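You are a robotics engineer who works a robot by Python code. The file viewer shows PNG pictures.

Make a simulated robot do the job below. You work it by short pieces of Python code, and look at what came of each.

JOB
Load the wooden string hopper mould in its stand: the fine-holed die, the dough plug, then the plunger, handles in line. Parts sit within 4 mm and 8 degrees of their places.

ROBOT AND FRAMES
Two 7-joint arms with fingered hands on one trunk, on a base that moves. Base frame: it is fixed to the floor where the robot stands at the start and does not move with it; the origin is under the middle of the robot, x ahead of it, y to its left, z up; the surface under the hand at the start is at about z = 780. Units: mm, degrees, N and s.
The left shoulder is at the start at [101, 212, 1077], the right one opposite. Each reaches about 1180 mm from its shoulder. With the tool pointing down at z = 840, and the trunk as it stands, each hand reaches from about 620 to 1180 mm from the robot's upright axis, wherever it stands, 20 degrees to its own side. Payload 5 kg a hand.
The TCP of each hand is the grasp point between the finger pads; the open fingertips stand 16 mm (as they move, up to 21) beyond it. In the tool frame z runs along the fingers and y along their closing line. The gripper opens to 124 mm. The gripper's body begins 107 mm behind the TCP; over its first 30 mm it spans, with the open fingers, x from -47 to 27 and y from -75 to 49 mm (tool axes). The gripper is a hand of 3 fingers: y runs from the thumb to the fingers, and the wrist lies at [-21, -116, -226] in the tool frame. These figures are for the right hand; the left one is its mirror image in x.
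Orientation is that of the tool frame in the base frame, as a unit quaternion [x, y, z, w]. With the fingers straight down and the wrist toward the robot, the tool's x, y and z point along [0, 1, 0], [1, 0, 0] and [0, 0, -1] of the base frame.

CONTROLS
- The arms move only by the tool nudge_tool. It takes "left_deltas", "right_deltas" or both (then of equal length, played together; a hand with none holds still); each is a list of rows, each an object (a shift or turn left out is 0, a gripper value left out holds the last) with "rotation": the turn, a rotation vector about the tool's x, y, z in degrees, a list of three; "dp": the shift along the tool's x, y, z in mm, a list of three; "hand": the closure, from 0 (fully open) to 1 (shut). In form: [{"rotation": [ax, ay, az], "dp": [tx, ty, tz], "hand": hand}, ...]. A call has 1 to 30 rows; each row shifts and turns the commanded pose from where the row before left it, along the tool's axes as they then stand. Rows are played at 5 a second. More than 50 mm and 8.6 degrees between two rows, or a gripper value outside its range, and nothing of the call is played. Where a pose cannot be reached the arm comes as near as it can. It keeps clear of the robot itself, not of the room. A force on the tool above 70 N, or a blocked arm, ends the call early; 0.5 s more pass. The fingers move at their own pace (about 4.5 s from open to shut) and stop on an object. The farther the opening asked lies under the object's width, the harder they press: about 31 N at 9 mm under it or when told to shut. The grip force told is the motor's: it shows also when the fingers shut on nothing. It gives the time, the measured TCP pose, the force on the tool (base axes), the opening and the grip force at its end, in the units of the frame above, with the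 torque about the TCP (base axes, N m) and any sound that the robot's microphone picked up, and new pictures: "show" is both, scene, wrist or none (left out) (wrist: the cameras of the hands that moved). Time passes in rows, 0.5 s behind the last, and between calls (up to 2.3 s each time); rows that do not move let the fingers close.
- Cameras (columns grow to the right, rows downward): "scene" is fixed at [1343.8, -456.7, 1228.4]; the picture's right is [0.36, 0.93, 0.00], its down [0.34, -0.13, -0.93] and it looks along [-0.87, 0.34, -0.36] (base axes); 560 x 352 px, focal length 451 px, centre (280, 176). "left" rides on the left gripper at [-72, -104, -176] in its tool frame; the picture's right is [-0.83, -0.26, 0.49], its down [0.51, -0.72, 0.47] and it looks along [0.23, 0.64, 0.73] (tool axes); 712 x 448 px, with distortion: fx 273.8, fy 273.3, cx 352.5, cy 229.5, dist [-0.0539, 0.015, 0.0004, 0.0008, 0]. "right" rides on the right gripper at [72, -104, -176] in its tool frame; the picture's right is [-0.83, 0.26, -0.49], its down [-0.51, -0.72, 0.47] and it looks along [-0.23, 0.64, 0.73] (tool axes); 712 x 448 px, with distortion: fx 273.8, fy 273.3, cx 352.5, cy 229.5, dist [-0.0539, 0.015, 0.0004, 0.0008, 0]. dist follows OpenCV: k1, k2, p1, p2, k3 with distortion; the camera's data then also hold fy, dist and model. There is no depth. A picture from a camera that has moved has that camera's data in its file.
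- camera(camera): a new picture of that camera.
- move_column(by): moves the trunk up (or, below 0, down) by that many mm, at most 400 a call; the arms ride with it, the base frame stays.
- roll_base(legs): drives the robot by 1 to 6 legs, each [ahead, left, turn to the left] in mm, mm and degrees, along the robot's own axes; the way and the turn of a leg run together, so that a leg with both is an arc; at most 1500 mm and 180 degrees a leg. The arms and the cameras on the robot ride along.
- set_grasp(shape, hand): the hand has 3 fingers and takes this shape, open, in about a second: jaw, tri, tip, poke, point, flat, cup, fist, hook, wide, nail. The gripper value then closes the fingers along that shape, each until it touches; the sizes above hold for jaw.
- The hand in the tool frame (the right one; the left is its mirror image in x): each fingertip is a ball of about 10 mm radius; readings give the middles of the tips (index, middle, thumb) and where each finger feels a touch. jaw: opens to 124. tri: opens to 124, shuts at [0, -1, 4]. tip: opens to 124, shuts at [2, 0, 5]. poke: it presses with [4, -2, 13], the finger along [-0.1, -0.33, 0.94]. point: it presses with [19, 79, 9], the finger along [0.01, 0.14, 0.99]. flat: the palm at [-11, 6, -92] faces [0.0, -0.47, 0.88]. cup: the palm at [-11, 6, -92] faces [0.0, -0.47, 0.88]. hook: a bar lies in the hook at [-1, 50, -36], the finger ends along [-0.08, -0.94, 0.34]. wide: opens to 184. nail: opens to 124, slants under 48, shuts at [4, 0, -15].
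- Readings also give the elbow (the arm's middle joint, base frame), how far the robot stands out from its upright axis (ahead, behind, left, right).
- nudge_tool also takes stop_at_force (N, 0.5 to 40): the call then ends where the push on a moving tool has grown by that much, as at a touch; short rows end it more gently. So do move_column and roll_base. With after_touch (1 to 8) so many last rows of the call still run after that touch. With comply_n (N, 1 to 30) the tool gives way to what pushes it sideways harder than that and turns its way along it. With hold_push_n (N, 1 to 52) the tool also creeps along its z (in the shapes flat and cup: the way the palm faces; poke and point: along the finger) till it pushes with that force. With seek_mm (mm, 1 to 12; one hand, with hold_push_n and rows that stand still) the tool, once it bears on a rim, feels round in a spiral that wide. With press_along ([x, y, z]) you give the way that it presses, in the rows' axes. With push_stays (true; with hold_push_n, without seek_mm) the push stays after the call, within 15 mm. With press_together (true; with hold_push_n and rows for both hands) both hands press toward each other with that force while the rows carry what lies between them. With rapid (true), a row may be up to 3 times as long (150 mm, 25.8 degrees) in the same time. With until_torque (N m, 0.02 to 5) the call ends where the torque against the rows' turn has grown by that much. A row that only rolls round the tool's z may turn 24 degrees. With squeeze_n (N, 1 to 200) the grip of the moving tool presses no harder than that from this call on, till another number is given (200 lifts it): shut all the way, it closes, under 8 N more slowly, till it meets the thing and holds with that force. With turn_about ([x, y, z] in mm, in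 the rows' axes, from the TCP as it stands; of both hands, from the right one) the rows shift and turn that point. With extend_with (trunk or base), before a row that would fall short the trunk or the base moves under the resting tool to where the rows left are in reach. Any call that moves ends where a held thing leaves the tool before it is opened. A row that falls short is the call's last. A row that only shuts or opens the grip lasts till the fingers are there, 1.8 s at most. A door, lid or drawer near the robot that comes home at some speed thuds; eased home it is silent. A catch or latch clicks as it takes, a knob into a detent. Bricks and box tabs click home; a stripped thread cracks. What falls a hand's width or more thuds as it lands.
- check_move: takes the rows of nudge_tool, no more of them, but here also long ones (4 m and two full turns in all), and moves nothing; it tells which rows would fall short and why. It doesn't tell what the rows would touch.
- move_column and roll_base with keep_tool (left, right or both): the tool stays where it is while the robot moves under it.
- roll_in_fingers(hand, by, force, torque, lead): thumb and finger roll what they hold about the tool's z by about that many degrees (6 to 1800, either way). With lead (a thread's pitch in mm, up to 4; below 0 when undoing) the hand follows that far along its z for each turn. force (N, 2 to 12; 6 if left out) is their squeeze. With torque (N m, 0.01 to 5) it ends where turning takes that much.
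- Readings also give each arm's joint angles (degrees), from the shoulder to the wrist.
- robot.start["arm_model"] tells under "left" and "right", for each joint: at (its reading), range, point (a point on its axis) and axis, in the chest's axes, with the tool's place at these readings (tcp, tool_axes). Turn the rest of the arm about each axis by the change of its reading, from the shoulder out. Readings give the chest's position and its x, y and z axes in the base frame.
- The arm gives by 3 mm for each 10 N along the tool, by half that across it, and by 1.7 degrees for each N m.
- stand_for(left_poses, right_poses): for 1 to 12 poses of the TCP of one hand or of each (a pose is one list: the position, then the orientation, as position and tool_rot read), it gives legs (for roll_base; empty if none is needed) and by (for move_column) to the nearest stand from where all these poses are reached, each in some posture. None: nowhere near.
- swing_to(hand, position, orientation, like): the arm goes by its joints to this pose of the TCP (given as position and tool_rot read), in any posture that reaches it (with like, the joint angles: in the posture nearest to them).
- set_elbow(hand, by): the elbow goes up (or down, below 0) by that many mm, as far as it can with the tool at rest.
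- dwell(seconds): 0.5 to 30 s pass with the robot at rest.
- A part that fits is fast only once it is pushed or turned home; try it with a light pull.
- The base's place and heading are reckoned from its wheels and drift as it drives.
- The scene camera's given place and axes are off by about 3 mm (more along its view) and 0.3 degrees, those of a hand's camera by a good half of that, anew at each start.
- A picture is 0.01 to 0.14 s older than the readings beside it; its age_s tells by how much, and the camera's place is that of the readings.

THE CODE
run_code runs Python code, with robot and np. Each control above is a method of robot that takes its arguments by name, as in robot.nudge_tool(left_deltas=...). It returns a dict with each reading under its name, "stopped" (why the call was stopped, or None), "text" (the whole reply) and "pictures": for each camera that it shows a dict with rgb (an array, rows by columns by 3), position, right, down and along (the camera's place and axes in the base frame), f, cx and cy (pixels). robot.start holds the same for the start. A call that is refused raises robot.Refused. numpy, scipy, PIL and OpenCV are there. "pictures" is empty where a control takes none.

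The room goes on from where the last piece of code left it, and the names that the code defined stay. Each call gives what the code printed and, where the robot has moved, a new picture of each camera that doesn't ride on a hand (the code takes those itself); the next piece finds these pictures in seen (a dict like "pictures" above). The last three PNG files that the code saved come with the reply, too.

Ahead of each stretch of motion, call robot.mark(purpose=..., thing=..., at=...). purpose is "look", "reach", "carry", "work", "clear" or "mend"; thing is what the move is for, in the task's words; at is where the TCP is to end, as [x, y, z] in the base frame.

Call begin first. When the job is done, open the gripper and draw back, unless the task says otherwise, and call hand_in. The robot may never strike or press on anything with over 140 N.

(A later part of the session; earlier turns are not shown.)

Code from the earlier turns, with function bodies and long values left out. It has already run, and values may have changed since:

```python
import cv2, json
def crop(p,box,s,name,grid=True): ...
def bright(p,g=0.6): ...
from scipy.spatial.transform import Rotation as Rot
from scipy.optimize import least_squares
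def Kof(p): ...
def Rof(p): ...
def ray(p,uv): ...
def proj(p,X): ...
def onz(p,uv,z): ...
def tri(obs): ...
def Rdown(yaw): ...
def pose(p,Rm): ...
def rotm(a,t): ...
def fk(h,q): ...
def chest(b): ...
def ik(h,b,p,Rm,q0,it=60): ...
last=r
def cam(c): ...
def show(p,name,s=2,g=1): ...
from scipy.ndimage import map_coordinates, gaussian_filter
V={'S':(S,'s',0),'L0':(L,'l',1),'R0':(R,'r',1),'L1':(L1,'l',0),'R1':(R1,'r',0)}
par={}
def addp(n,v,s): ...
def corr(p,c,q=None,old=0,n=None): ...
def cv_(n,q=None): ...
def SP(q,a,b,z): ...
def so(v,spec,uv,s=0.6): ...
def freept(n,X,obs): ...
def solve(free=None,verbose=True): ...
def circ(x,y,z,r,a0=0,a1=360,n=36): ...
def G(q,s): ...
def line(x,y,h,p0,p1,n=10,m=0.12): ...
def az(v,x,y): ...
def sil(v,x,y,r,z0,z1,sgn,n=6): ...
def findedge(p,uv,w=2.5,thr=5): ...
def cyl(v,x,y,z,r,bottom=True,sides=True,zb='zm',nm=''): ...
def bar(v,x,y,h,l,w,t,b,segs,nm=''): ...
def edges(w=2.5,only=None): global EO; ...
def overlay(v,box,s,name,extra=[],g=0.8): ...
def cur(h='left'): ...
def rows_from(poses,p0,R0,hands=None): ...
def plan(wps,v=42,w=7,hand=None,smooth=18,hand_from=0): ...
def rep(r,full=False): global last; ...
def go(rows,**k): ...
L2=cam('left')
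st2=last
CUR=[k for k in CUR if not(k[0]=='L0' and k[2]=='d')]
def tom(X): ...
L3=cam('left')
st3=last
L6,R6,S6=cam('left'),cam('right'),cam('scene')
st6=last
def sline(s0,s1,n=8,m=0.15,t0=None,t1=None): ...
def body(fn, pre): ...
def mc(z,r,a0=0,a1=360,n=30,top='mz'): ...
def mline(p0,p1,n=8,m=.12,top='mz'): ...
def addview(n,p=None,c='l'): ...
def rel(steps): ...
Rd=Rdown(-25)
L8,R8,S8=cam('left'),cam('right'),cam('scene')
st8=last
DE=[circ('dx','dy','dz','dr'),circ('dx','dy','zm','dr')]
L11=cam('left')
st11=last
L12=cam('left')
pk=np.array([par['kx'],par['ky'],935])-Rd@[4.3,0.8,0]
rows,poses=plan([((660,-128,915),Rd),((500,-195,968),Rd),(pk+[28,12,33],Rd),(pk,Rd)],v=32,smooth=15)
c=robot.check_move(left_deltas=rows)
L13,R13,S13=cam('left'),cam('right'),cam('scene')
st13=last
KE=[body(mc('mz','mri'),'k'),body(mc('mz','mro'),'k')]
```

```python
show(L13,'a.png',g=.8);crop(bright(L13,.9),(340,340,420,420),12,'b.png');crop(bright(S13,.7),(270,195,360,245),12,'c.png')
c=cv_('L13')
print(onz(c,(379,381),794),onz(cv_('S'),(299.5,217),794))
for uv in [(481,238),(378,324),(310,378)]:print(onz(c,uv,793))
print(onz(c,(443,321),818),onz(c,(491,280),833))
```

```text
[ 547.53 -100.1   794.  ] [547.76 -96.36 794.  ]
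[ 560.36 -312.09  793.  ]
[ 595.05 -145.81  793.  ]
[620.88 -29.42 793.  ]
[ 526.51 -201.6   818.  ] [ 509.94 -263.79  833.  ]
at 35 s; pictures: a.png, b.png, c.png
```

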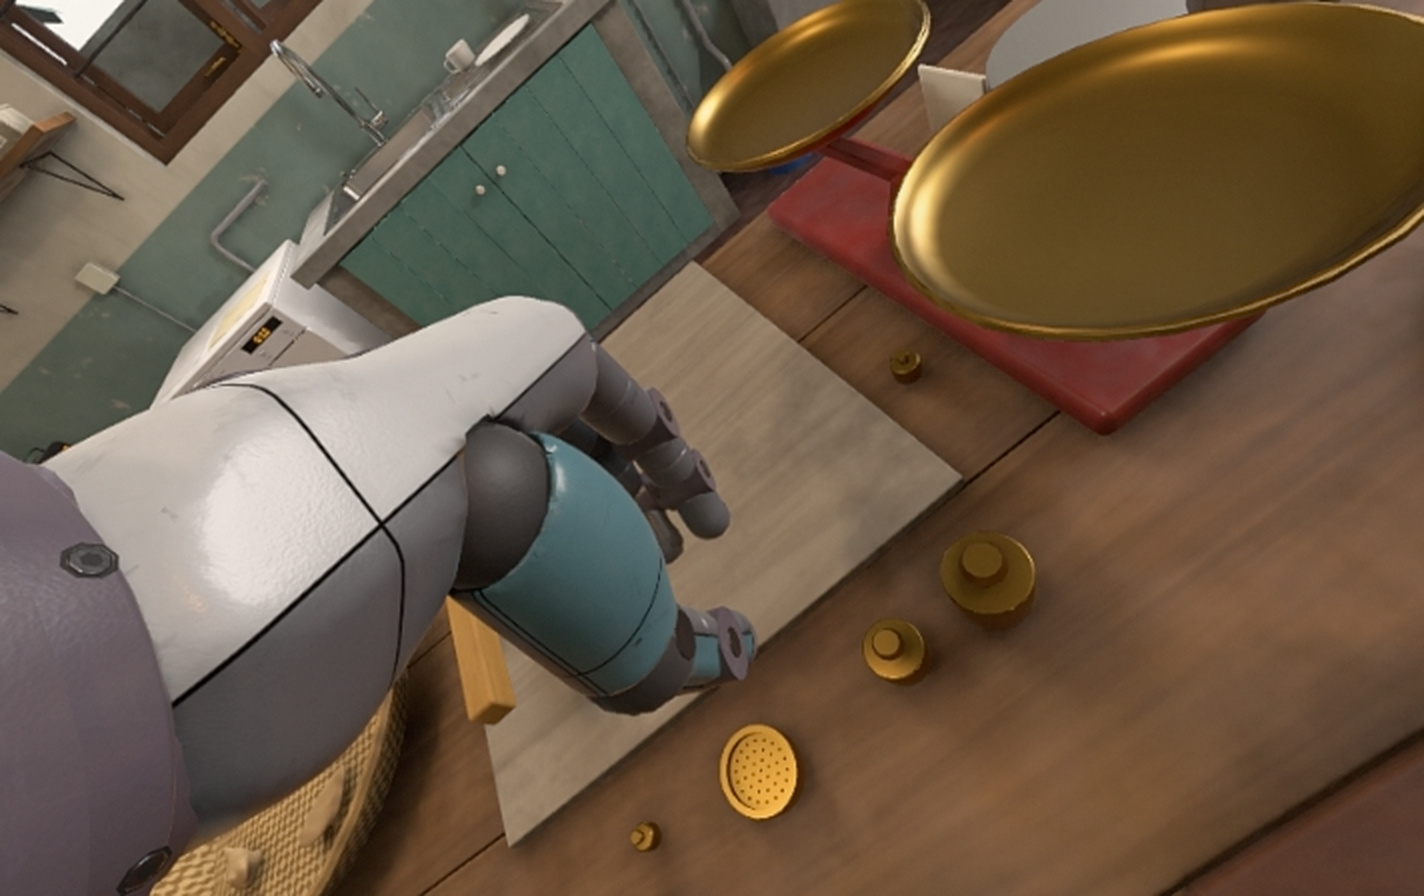

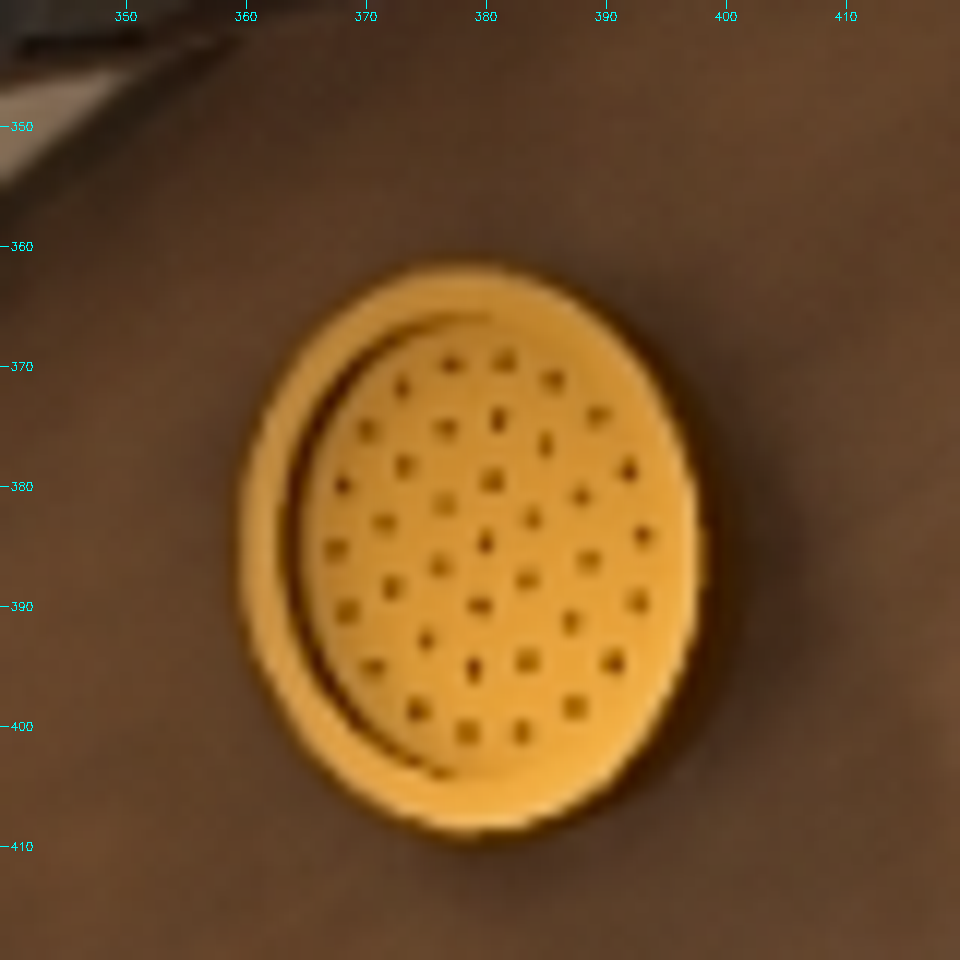

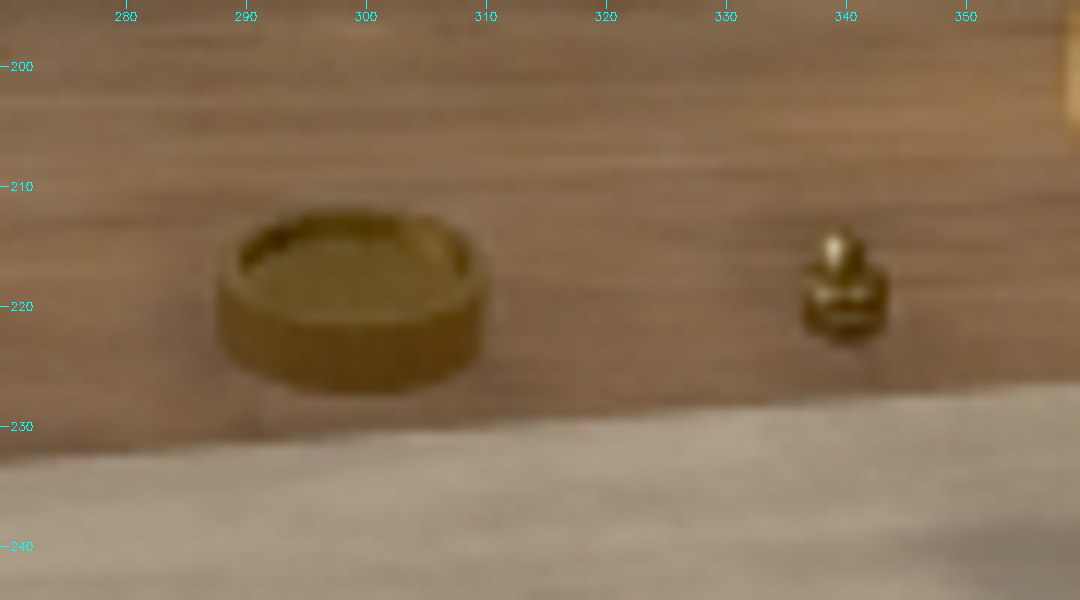

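```python
for k,v in dict(ex=544,ey=-98,ez=794).items():addp(k,v,20)
X=onz(cv_('L13'),(378.6,385),794);par['ex'],par['ey']=X[:2]
CUR.append(('L13',circ('ex','ey','ez','dr'),'e'))
V['S13']=(S13,'s',0)
for i in range(3):
    for k in 'tr': addp(f'S13_{k}{i}',par[f'S_{k}{i}'],0.01)
a,d=az('S13','ex','ey');CUR.append(('S13',circ('ex','ey','ez','dr',a+95,a+265,14),'e'));CUR.append(('S13',circ('ex','ey','ztab','dr',a-85,a+85,14),'e'))
edges(2,['L13','S13']);solve(['ex','ey','ez','ztab']);edges(1.25,['L13','S13']);solve(['ex','ey','ez','ztab'])
Re=Rdown(-25)@rotm([1,0,0],np.radians(-0.8));print('y axis',Re[:,1])
pe=np.array([par['ex'],par['ey'],812])-Rd@[4.0,0.6,0]
robot.mark(purpose='mend',thing='fine-holed die',at=[float(pe[0]),float(pe[1]),797])
rows,poses=plan([(pe+[1,-6,50],Re),(pe,Re)],v=30,smooth=15,hand=0.52)
go(rows)
L14=cam('left');addview('L14',L14)
EE=[circ('ex','ey','ez','dr'),circ('ex','ey','ztab','dr')]
overlay('L14',(300,200,480,380),7,'a.png',extra=EE)
```

```text
rms 0.5 ex=546.06(0.2) ey=-96.38(0.2) ez=792.98(0.5) ztab=780.88(0.5)
rms 0.5 ex=546.07(0.2) ey=-96.40(0.2) ez=793.02(0.5) ztab=780.83(0.5)
y axis [ 0.91 -0.42  0.01]
t 37.0 stopped None pos [544.4 -98.9 809.8] yaw -24.91 z [0.0104, -0.0052, -0.9999] F [-0.3, 0.8, -0.3] T [0.01, 0.03, 0.0] w 57.1 gf 0.0 
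 tips [[-8.6, 38.7, 4.7], [15.4, 39.9, 5.0], [-0.7, -40.3, 4.0]] q [132.9, 46.0, -103.0, 122.6, 51.5, -71.1, 80.7] el [458.7, 406.2, 1109.7]
  | left joints allow a turn about the tool's z of: [230.0, -100.0]
at 37 s; pictures: scene, a.png
```

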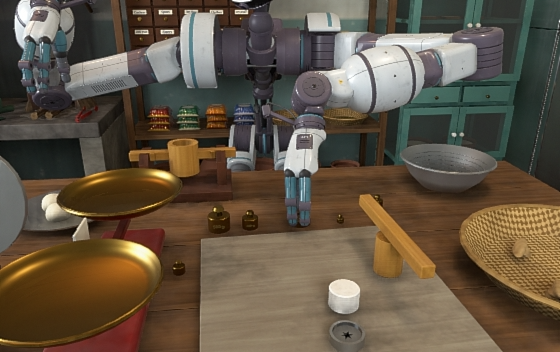

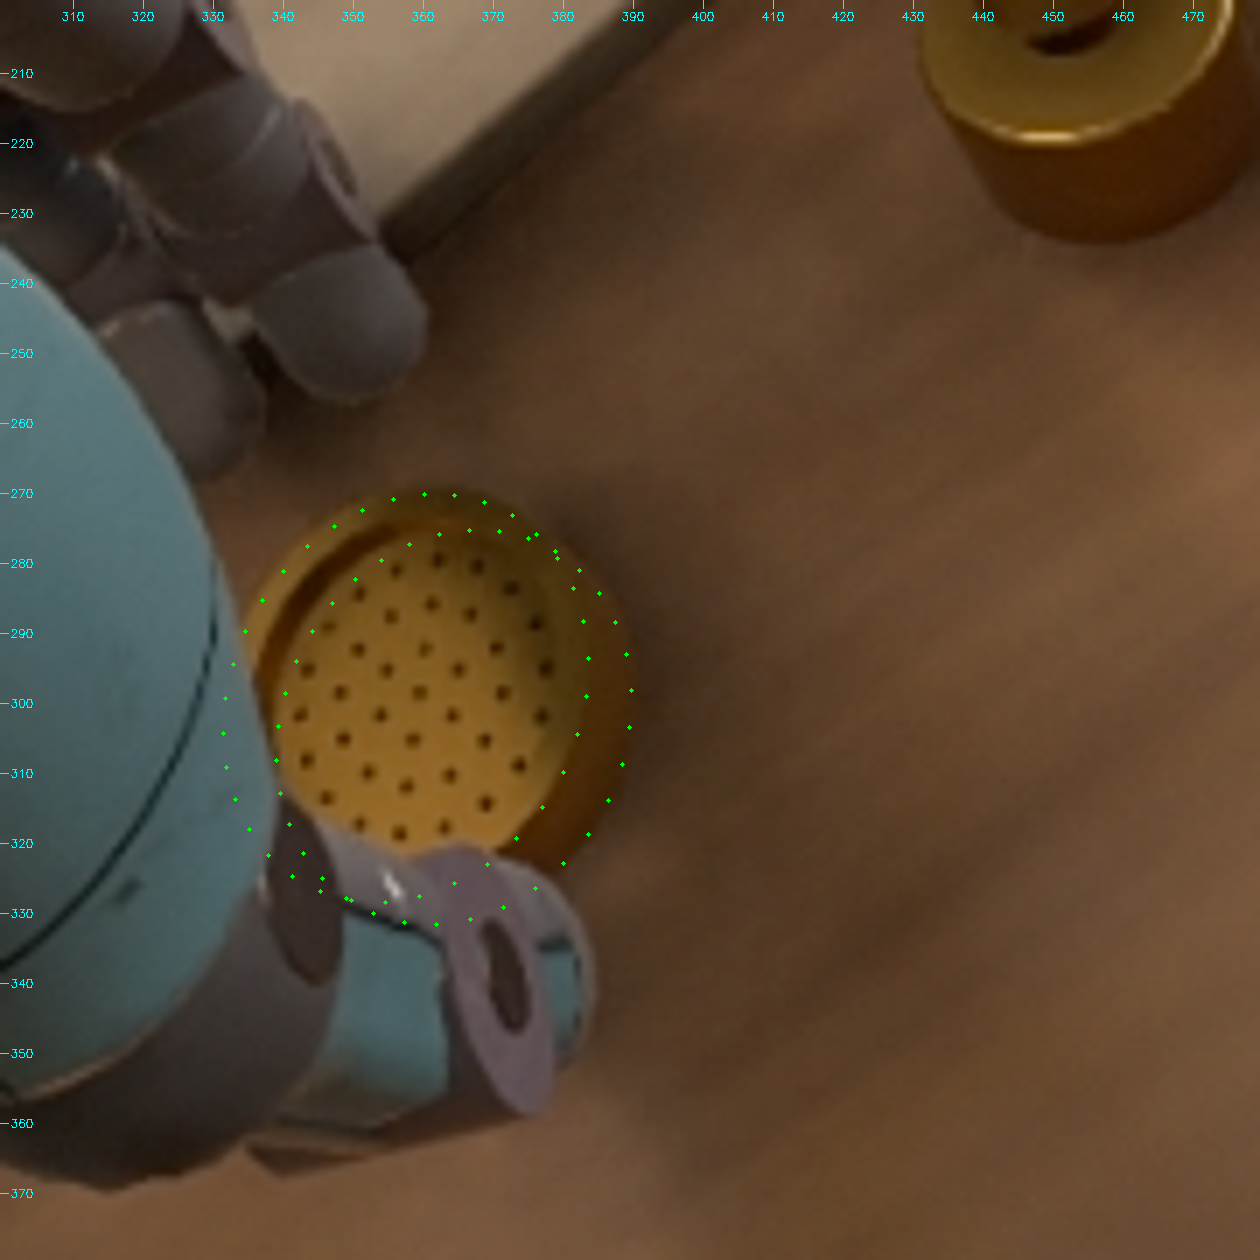

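```python
go(rel([((0,-0.2,-4),0),((0,-0.2,-4),0),((0,0,-3),0)]+[((0,0,-1.0),0)]*8),stop_at_force=2.5)
L15=cam('left');overlay(corr(L15,'l'),(300,200,480,380),7,'a.png',extra=EE)
```

```text
t 39.5 stopped stopped in row 10 (left hand): the force on the tool changed by as much as was asked; the commanded pose now lies on the row's line, as far along as the tool got pos [ 544.  -100.5  797. ] yaw -24.91 z [0.0104, -0.0052, -0.9999] F [0.2, -0.4, 0.8] T [0.02, -0.01, 0.03] w 57.4 gf 0.0 
 tips [[-8.6, 38.7, 4.7], [15.4, 39.9, 5.0], [-0.7, -40.3, 4.0]] q [131.5, 45.8, -103.1, 122.5, 49.9, -70.8, 81.2] el [456.7, 405.1, 1100.4]
  | left_touch: [-, -, [-5.0, -45.3, 16.0]]
  | left joints allow a turn about the tool's z of: [230.0, -100.0]
  | stopped in row 10 (left hand): the force on the tool changed by as much as was asked; the commanded pose now lies on the row's line, as far along as the tool got
at 39 s; pictures: scene, a.png
```

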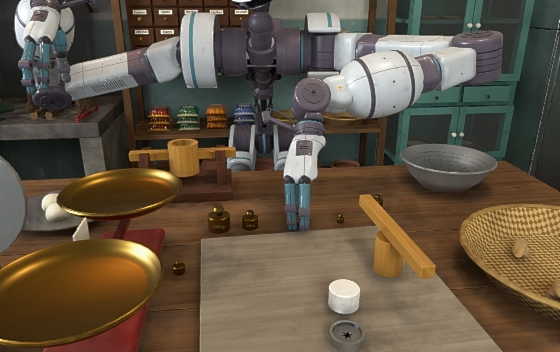

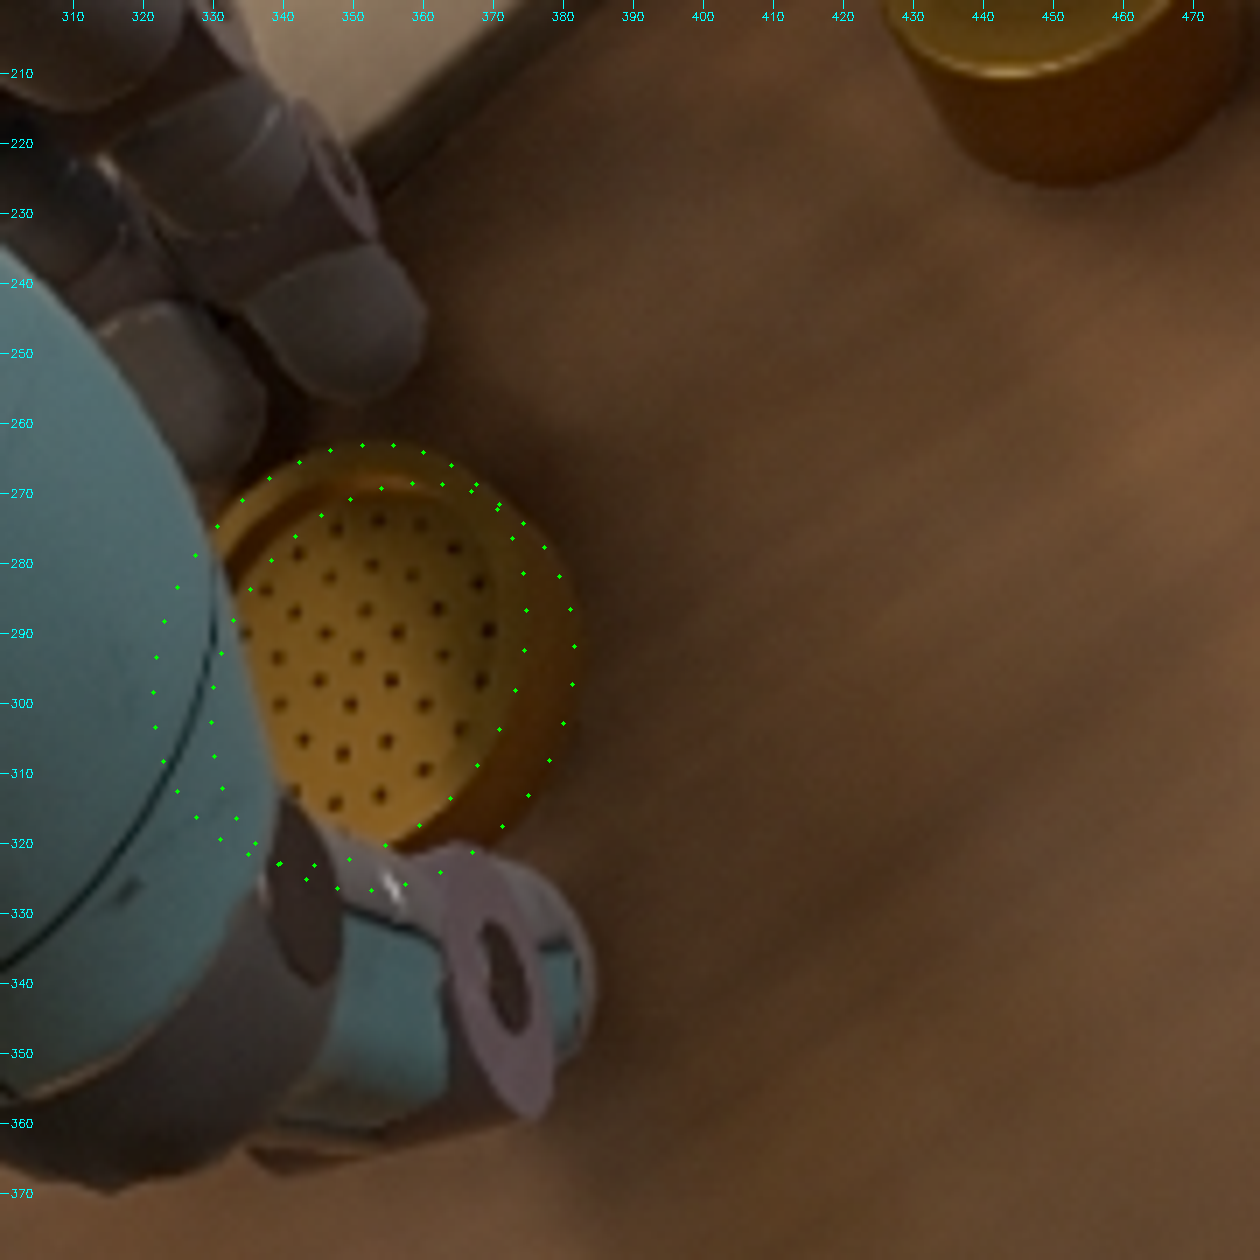

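```python
def toolcam(p,st):
    c=corr(p,'l');P_=np.array(st['left_position']);Rm=Rot.from_quat(st['left_tool_rot']).as_matrix();o=dict(c)
    o['position']=Rm.T@(c['position']-P_)
    for k in('right','down','along'):o[k]=Rm.T@c[k]
    return o
tcs=[toolcam(p,s) for p,s in[(L2,st2),(L3,st3),(L6,st6),(L8,st8),(L11,st11),(L13,st13)]]
for t in tcs:print(t['position'],t['along'].round(4).tolist())
TC=dict(tcs[0])
for k in('position','right','down','along'):TC[k]=np.mean([t[k] for t in tcs],axis=0)
def tc(p):o=dict(TC);o['rgb']=p['rgb'];return o
def minifit(items,q,prior,ws=(2.5,1.25,1.0),sig=0.3):
    names=list(prior);q=dict(q);q0=dict(q)
    for w in ws:
        E=[(c,fn)+findedge(c,proj(c,fn(q)),w,3) for c,fn in items];E=[e for e in E if len(e[2])]
        def f(x):
            qq=dict(q);qq.update(zip(names,x))
            return np.concatenate([[(qq[n]-q0[n])/prior[n] for n in names]]+[((proj(c,fn(qq)[i])-uv)*nr).sum(1)/sig for c,fn,i,uv,nr in E])
        r=least_squares(f,[q[n] for n in names],loss='soft_l1');q.update(zip(names,r.x))
    sd=np.sqrt(np.diag(np.linalg.inv(r.jac.T@r.jac)))
    print('rms',np.sqrt((r.fun**2).mean()).round(2),len(r.fun),' '.join(f'{n}={q[n]:.2f}({s:.2f})' for n,s in zip(names,sd)));return q
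def oc(z,r,a0=0,a1=360,n=24):
    t=np.radians(np.linspace(a0,a1,n));return lambda q:np.c_[G(q,r)*np.cos(t),G(q,r)*np.sin(t),np.full(n,G(q,z))]
q=dict(tx=4,ty=0.8,tz=4.5,th=0,ta=0,tb=0,r=24,ri=20.3,H=14)
c=tc(L12)
its=[(c,body(oc(0,'r',135,235),'t')),(c,body(oc('H','r',165,240),'t')),(c,body(oc(0,'r',82,98,5),'t')),(c,body(oc(0,'ri',55,110,12),'t'))]
q=minifit(its,q,dict(tx=3,ty=3,tz=0.7,r=2,ri=2,H=4))
overlay(c,(320,245,400,325),14,'a.png',extra=[f(q) for _,f in its],g=.7)
```

```text
[ -72.57 -102.46 -174.71] [0.2306, 0.6387, 0.734]
[ -72.19 -100.67 -174.31] [0.2324, 0.6389, 0.7334]
[ -72.6  -102.88 -174.13] [0.2323, 0.6404, 0.7321]
[ -72.75 -102.91 -175.13] [0.2316, 0.6408, 0.7319]
[ -71.87 -102.43 -174.43] [0.23, 0.641, 0.7323]
[ -73.08 -102.14 -173.42] [0.2299, 0.6386, 0.7344]
rms 0.49 71 tx=3.94(0.33) ty=1.99(0.41) tz=4.45(0.69) r=24.50(0.17) ri=20.72(0.16) H=13.54(0.23)
at 39 s; pictures: a.png
```

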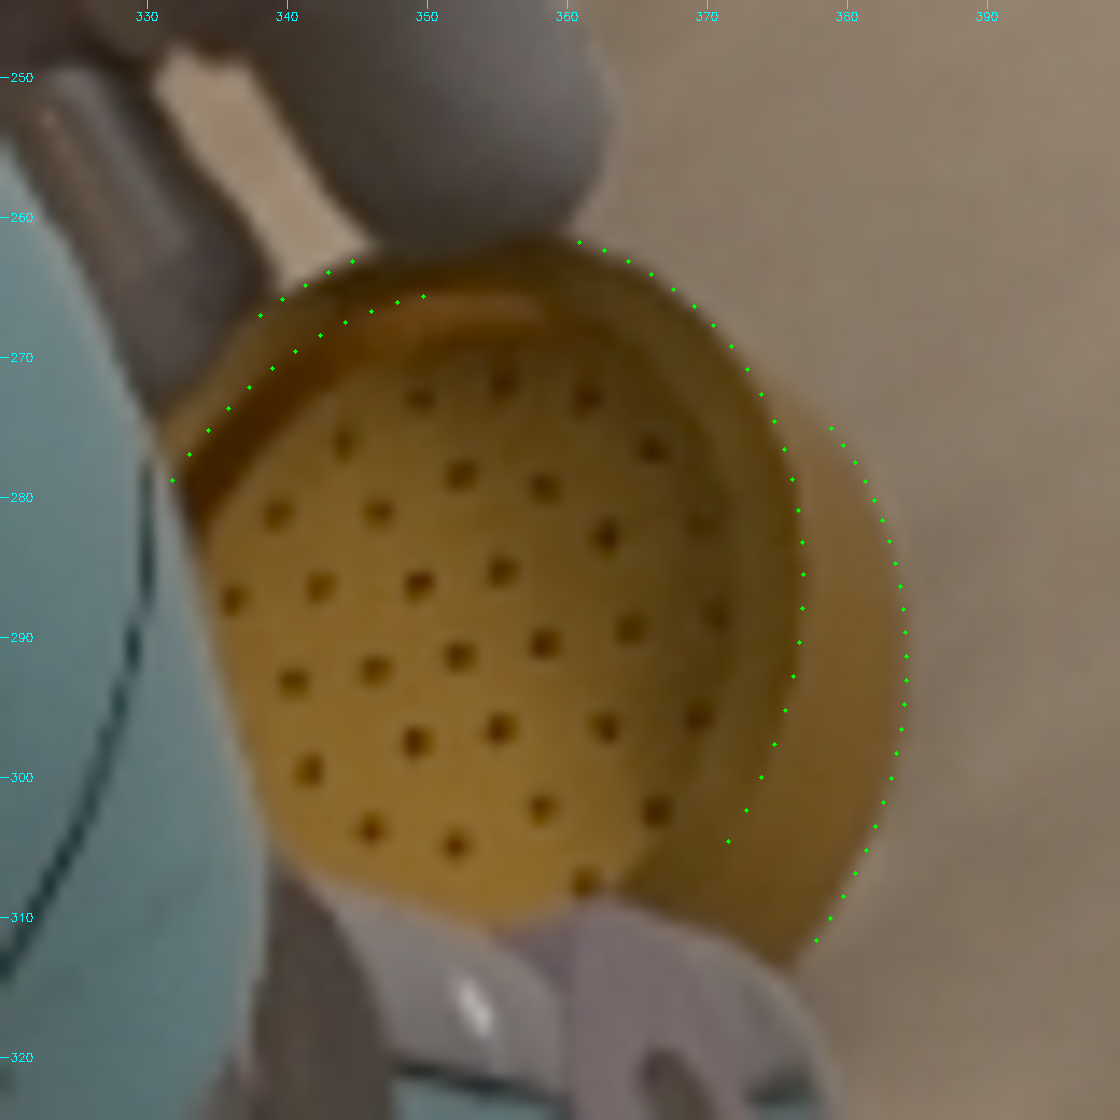

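```python
go(rel([((0,0.3,0.3),0)])+[{'hand':0.76},{},{}],squeeze_n=10)
L16=cam('left');st16=last
q.update(tz=2.8,ta=0.7)
def fitdie(p,q,prior):
    c=tc(p)
    its=[(c,body(oc(0,'r',135,235),'t')),(c,body(oc('H','r',165,240),'t')),(c,body(oc(0,'r',82,98,5),'t')),(c,body(oc(0,'ri',55,110,12),'t'))]
    q=minifit(its,q,prior)
    overlay(c,(310,225,410,345),9,'a.png',extra=[f(q) for _,f in its],g=.7);return q
q=fitdie(L16,q,dict(tx=3,ty=3,tz=0.1,r=2,ri=2,H=4))
```

```text
t 40.9 stopped None pos [ 543.9 -100.4  797.2] yaw -24.91 z [0.0094, -0.0035, -1.0] F [-0.3, 0.3, 0.4] T [0.01, 0.02, -0.01] w 39.2 gf 9.9 
 tips [[-9.4, 27.1, 4.9], [16.1, 29.0, 4.9], [-0.5, -31.7, 3.9]] q [131.5, 45.8, -103.1, 122.5, 50.0, -70.9, 81.2] el [456.7, 405.1, 1100.4]
  | left_mean force: [0.12, 0.03, 1.25]
  | left_touch: [[-5.2, 21.4, 5.0], [14.4, 21.9, 4.8], [1.4, -25.3, 4.5]]
  | right_mean force: [-0.06, -0.11, 0.02]
  | left joints allow a turn about the tool's z of: [230.0, -100.0]
rms 1.17 66 tx=5.73(0.17) ty=0.83(0.11) tz=2.80(0.10) r=24.53(0.14) ri=20.50(0.14) H=13.96(0.26)
at 41 s; pictures: scene, a.png
```

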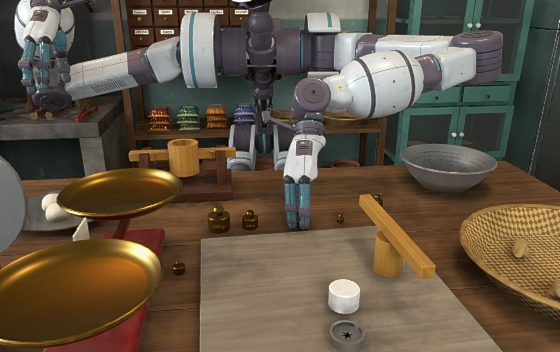

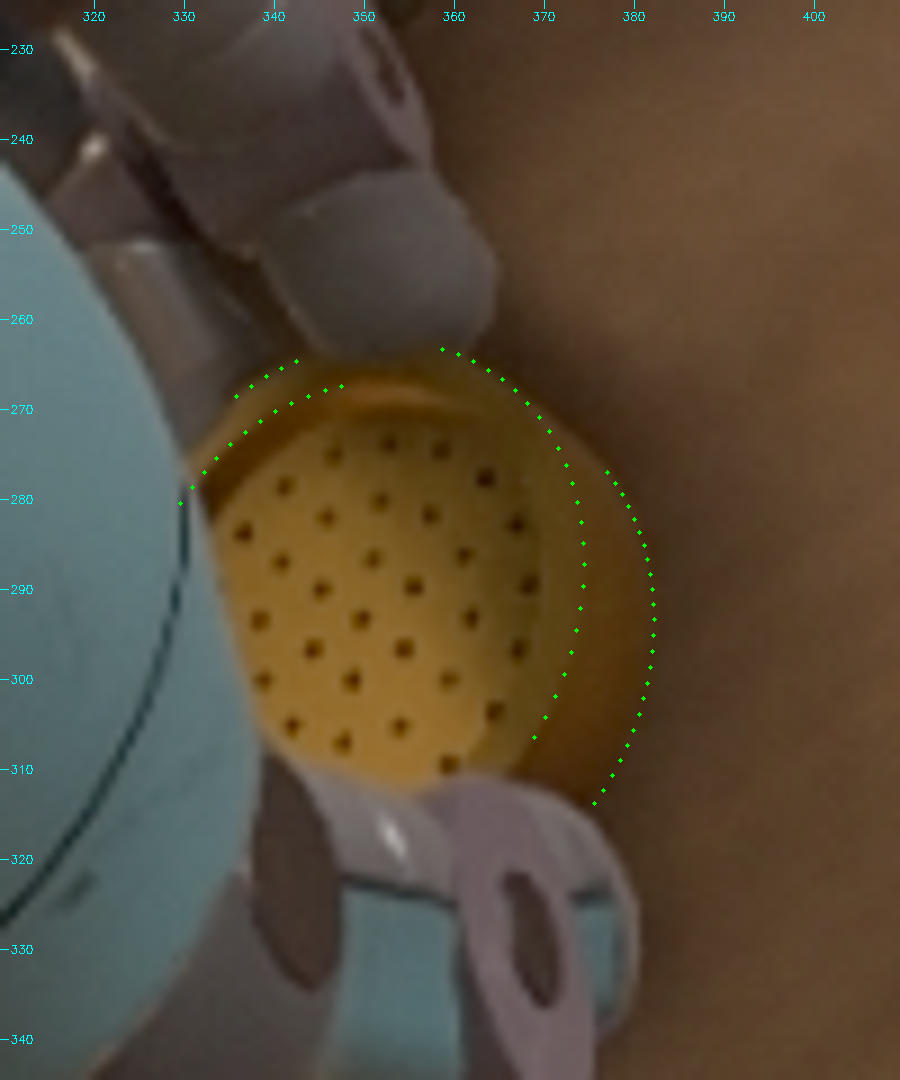

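```python
robot.mark(purpose='carry',thing='fine-holed die',at=[par['kx']-2,par['ky']-4,922])
go(rel([((0,0,2),0),((0,0,4),0),((0,0,6),0),((0,0,6),0),((0,0,6),0),((0,0,4),0)]))
L17=cam('left')
def shift(a,b,box=(340,274,366,304)):
    A=cv2.cvtColor(a['rgb'],cv2.COLOR_RGB2GRAY).astype(np.float32);B=cv2.cvtColor(b['rgb'],cv2.COLOR_RGB2GRAY).astype(np.float32)
    hp=lambda I:cv2.resize(np.log(I+5)-gaussian_filter(np.log(I+5),2),None,fx=10,fy=10,interpolation=cv2.INTER_CUBIC)
    x0,y0,x1,y1=box;m=3
    r=cv2.matchTemplate(hp(B[y0-m:y1+m,x0-m:x1+m]),hp(A[y0-m:y1+m,x0-m:x1+m])[m*10:-m*10,m*10:-m*10],cv2.TM_CCOEFF_NORMED);_,mx,_,l=cv2.minMaxLoc(r);return np.array(l)/10-m,mx
print(shift(L11,L12),shift(L16,L17))
q=fitdie(L17,q,dict(tx=3,ty=3,tz=0.1,r=2,ri=2,H=4))
```

```text
t 42.5 stopped None pos [ 543.5 -100.4  822.8] yaw -24.91 z [0.0104, -0.0052, -0.9999] F [0.1, 0.0, -0.4] T [-0.05, 0.02, -0.02] w 38.9 gf 9.9 
 tips [[-9.4, 27.1, 4.9], [16.1, 29.0, 4.9], [-0.5, -31.7, 3.9]] q [133.1, 46.2, -101.3, 122.9, 52.8, -72.3, 79.8] el [456.0, 408.3, 1111.8]
  | left_touch: [[-5.0, 20.7, 5.6], [14.0, 22.1, 5.3], [2.5, -23.7, 3.7]]
  | left joints allow a turn about the tool's z of: [230.0, -100.0]
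(array([ 0.2, -0.1]), 0.9526920914649963) (array([0. , 0.1]), 0.9793941974639893)
rms 0.79 68 tx=5.70(0.16) ty=0.87(0.12) tz=2.80(0.10) r=24.29(0.15) ri=20.33(0.15) H=14.25(0.24)
at 43 s; pictures: scene, a.png
```

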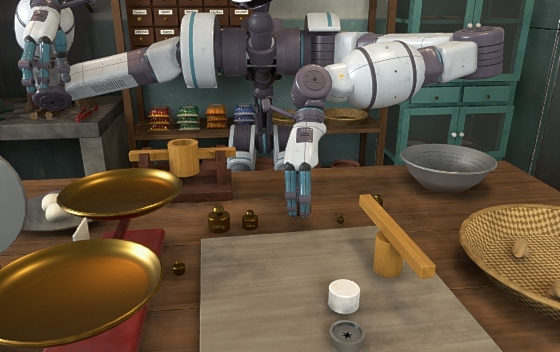

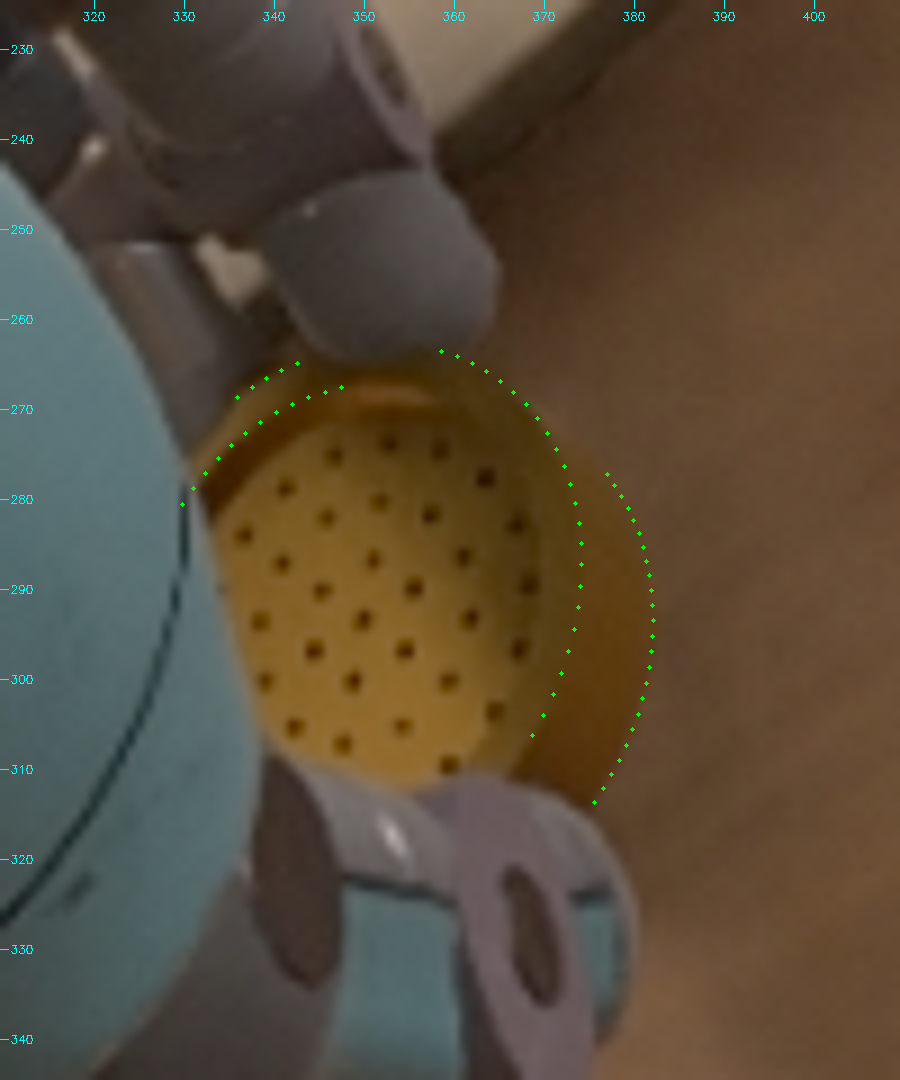

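```python
p0,Rc_=cur()
pk=np.array([par['kx'],par['ky'],932])-Rd@[5.0,0.0,0]
rows,poses=plan([((500,-135,875),Rc_),((390,-215,945),Rc_),(pk+[18,12,18],Rc_),(pk,Rc_)],v=22,smooth=15)
c=robot.check_move(left_deltas=rows);print(len(rows),c['text'])
if 'every row' in c['text']: go(rows)
L18,R18,S18=cam('left'),cam('right'),cam('scene');addview('L18',L18);addview('R18',R18,'r');st18=last
print(shift(L17,L18))
overlay('L18',(300,190,540,380),6,'a.png',extra=KE);overlay('R18',(0,90,150,240),8,'b.png',extra=KE);crop(bright(S18,0.7),(140,100,230,180),12,'c.png')
```

```text
20 every row is in reach
left fingertips at the last pose, as now bent (base frame): [[295.0, -316.0, 929.0], [308.0, -294.0, 929.0], [245.0, -283.0, 929.0]]
t 46.9 stopped None pos [ 275.4 -296.8  934.6] yaw -24.75 z [0.0111, -0.0024, -0.9999] F [0.7, -1.0, -0.7] T [-0.02, 0.02, 0.01] w 38.3 gf 10.0 
 tips [[-7.5, 27.6, 5.5], [16.1, 29.0, 4.9], [-0.3, -31.8, 3.2]] q [143.2, 9.2, -91.3, 125.1, 69.0, -95.3, 110.5] el [459.6, 109.7, 1211.4]
  | left_touch: [[-5.4, 21.5, 5.2], [14.3, 22.1, 6.1], [1.1, -23.7, 3.8]]
  | left joints allow a turn about the tool's z of: [270.0, -80.0]
(array([-0.1, -0.4]), 0.9536746740341187)
at 47 s; pictures: scene, a.png, b.png, c.png
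```

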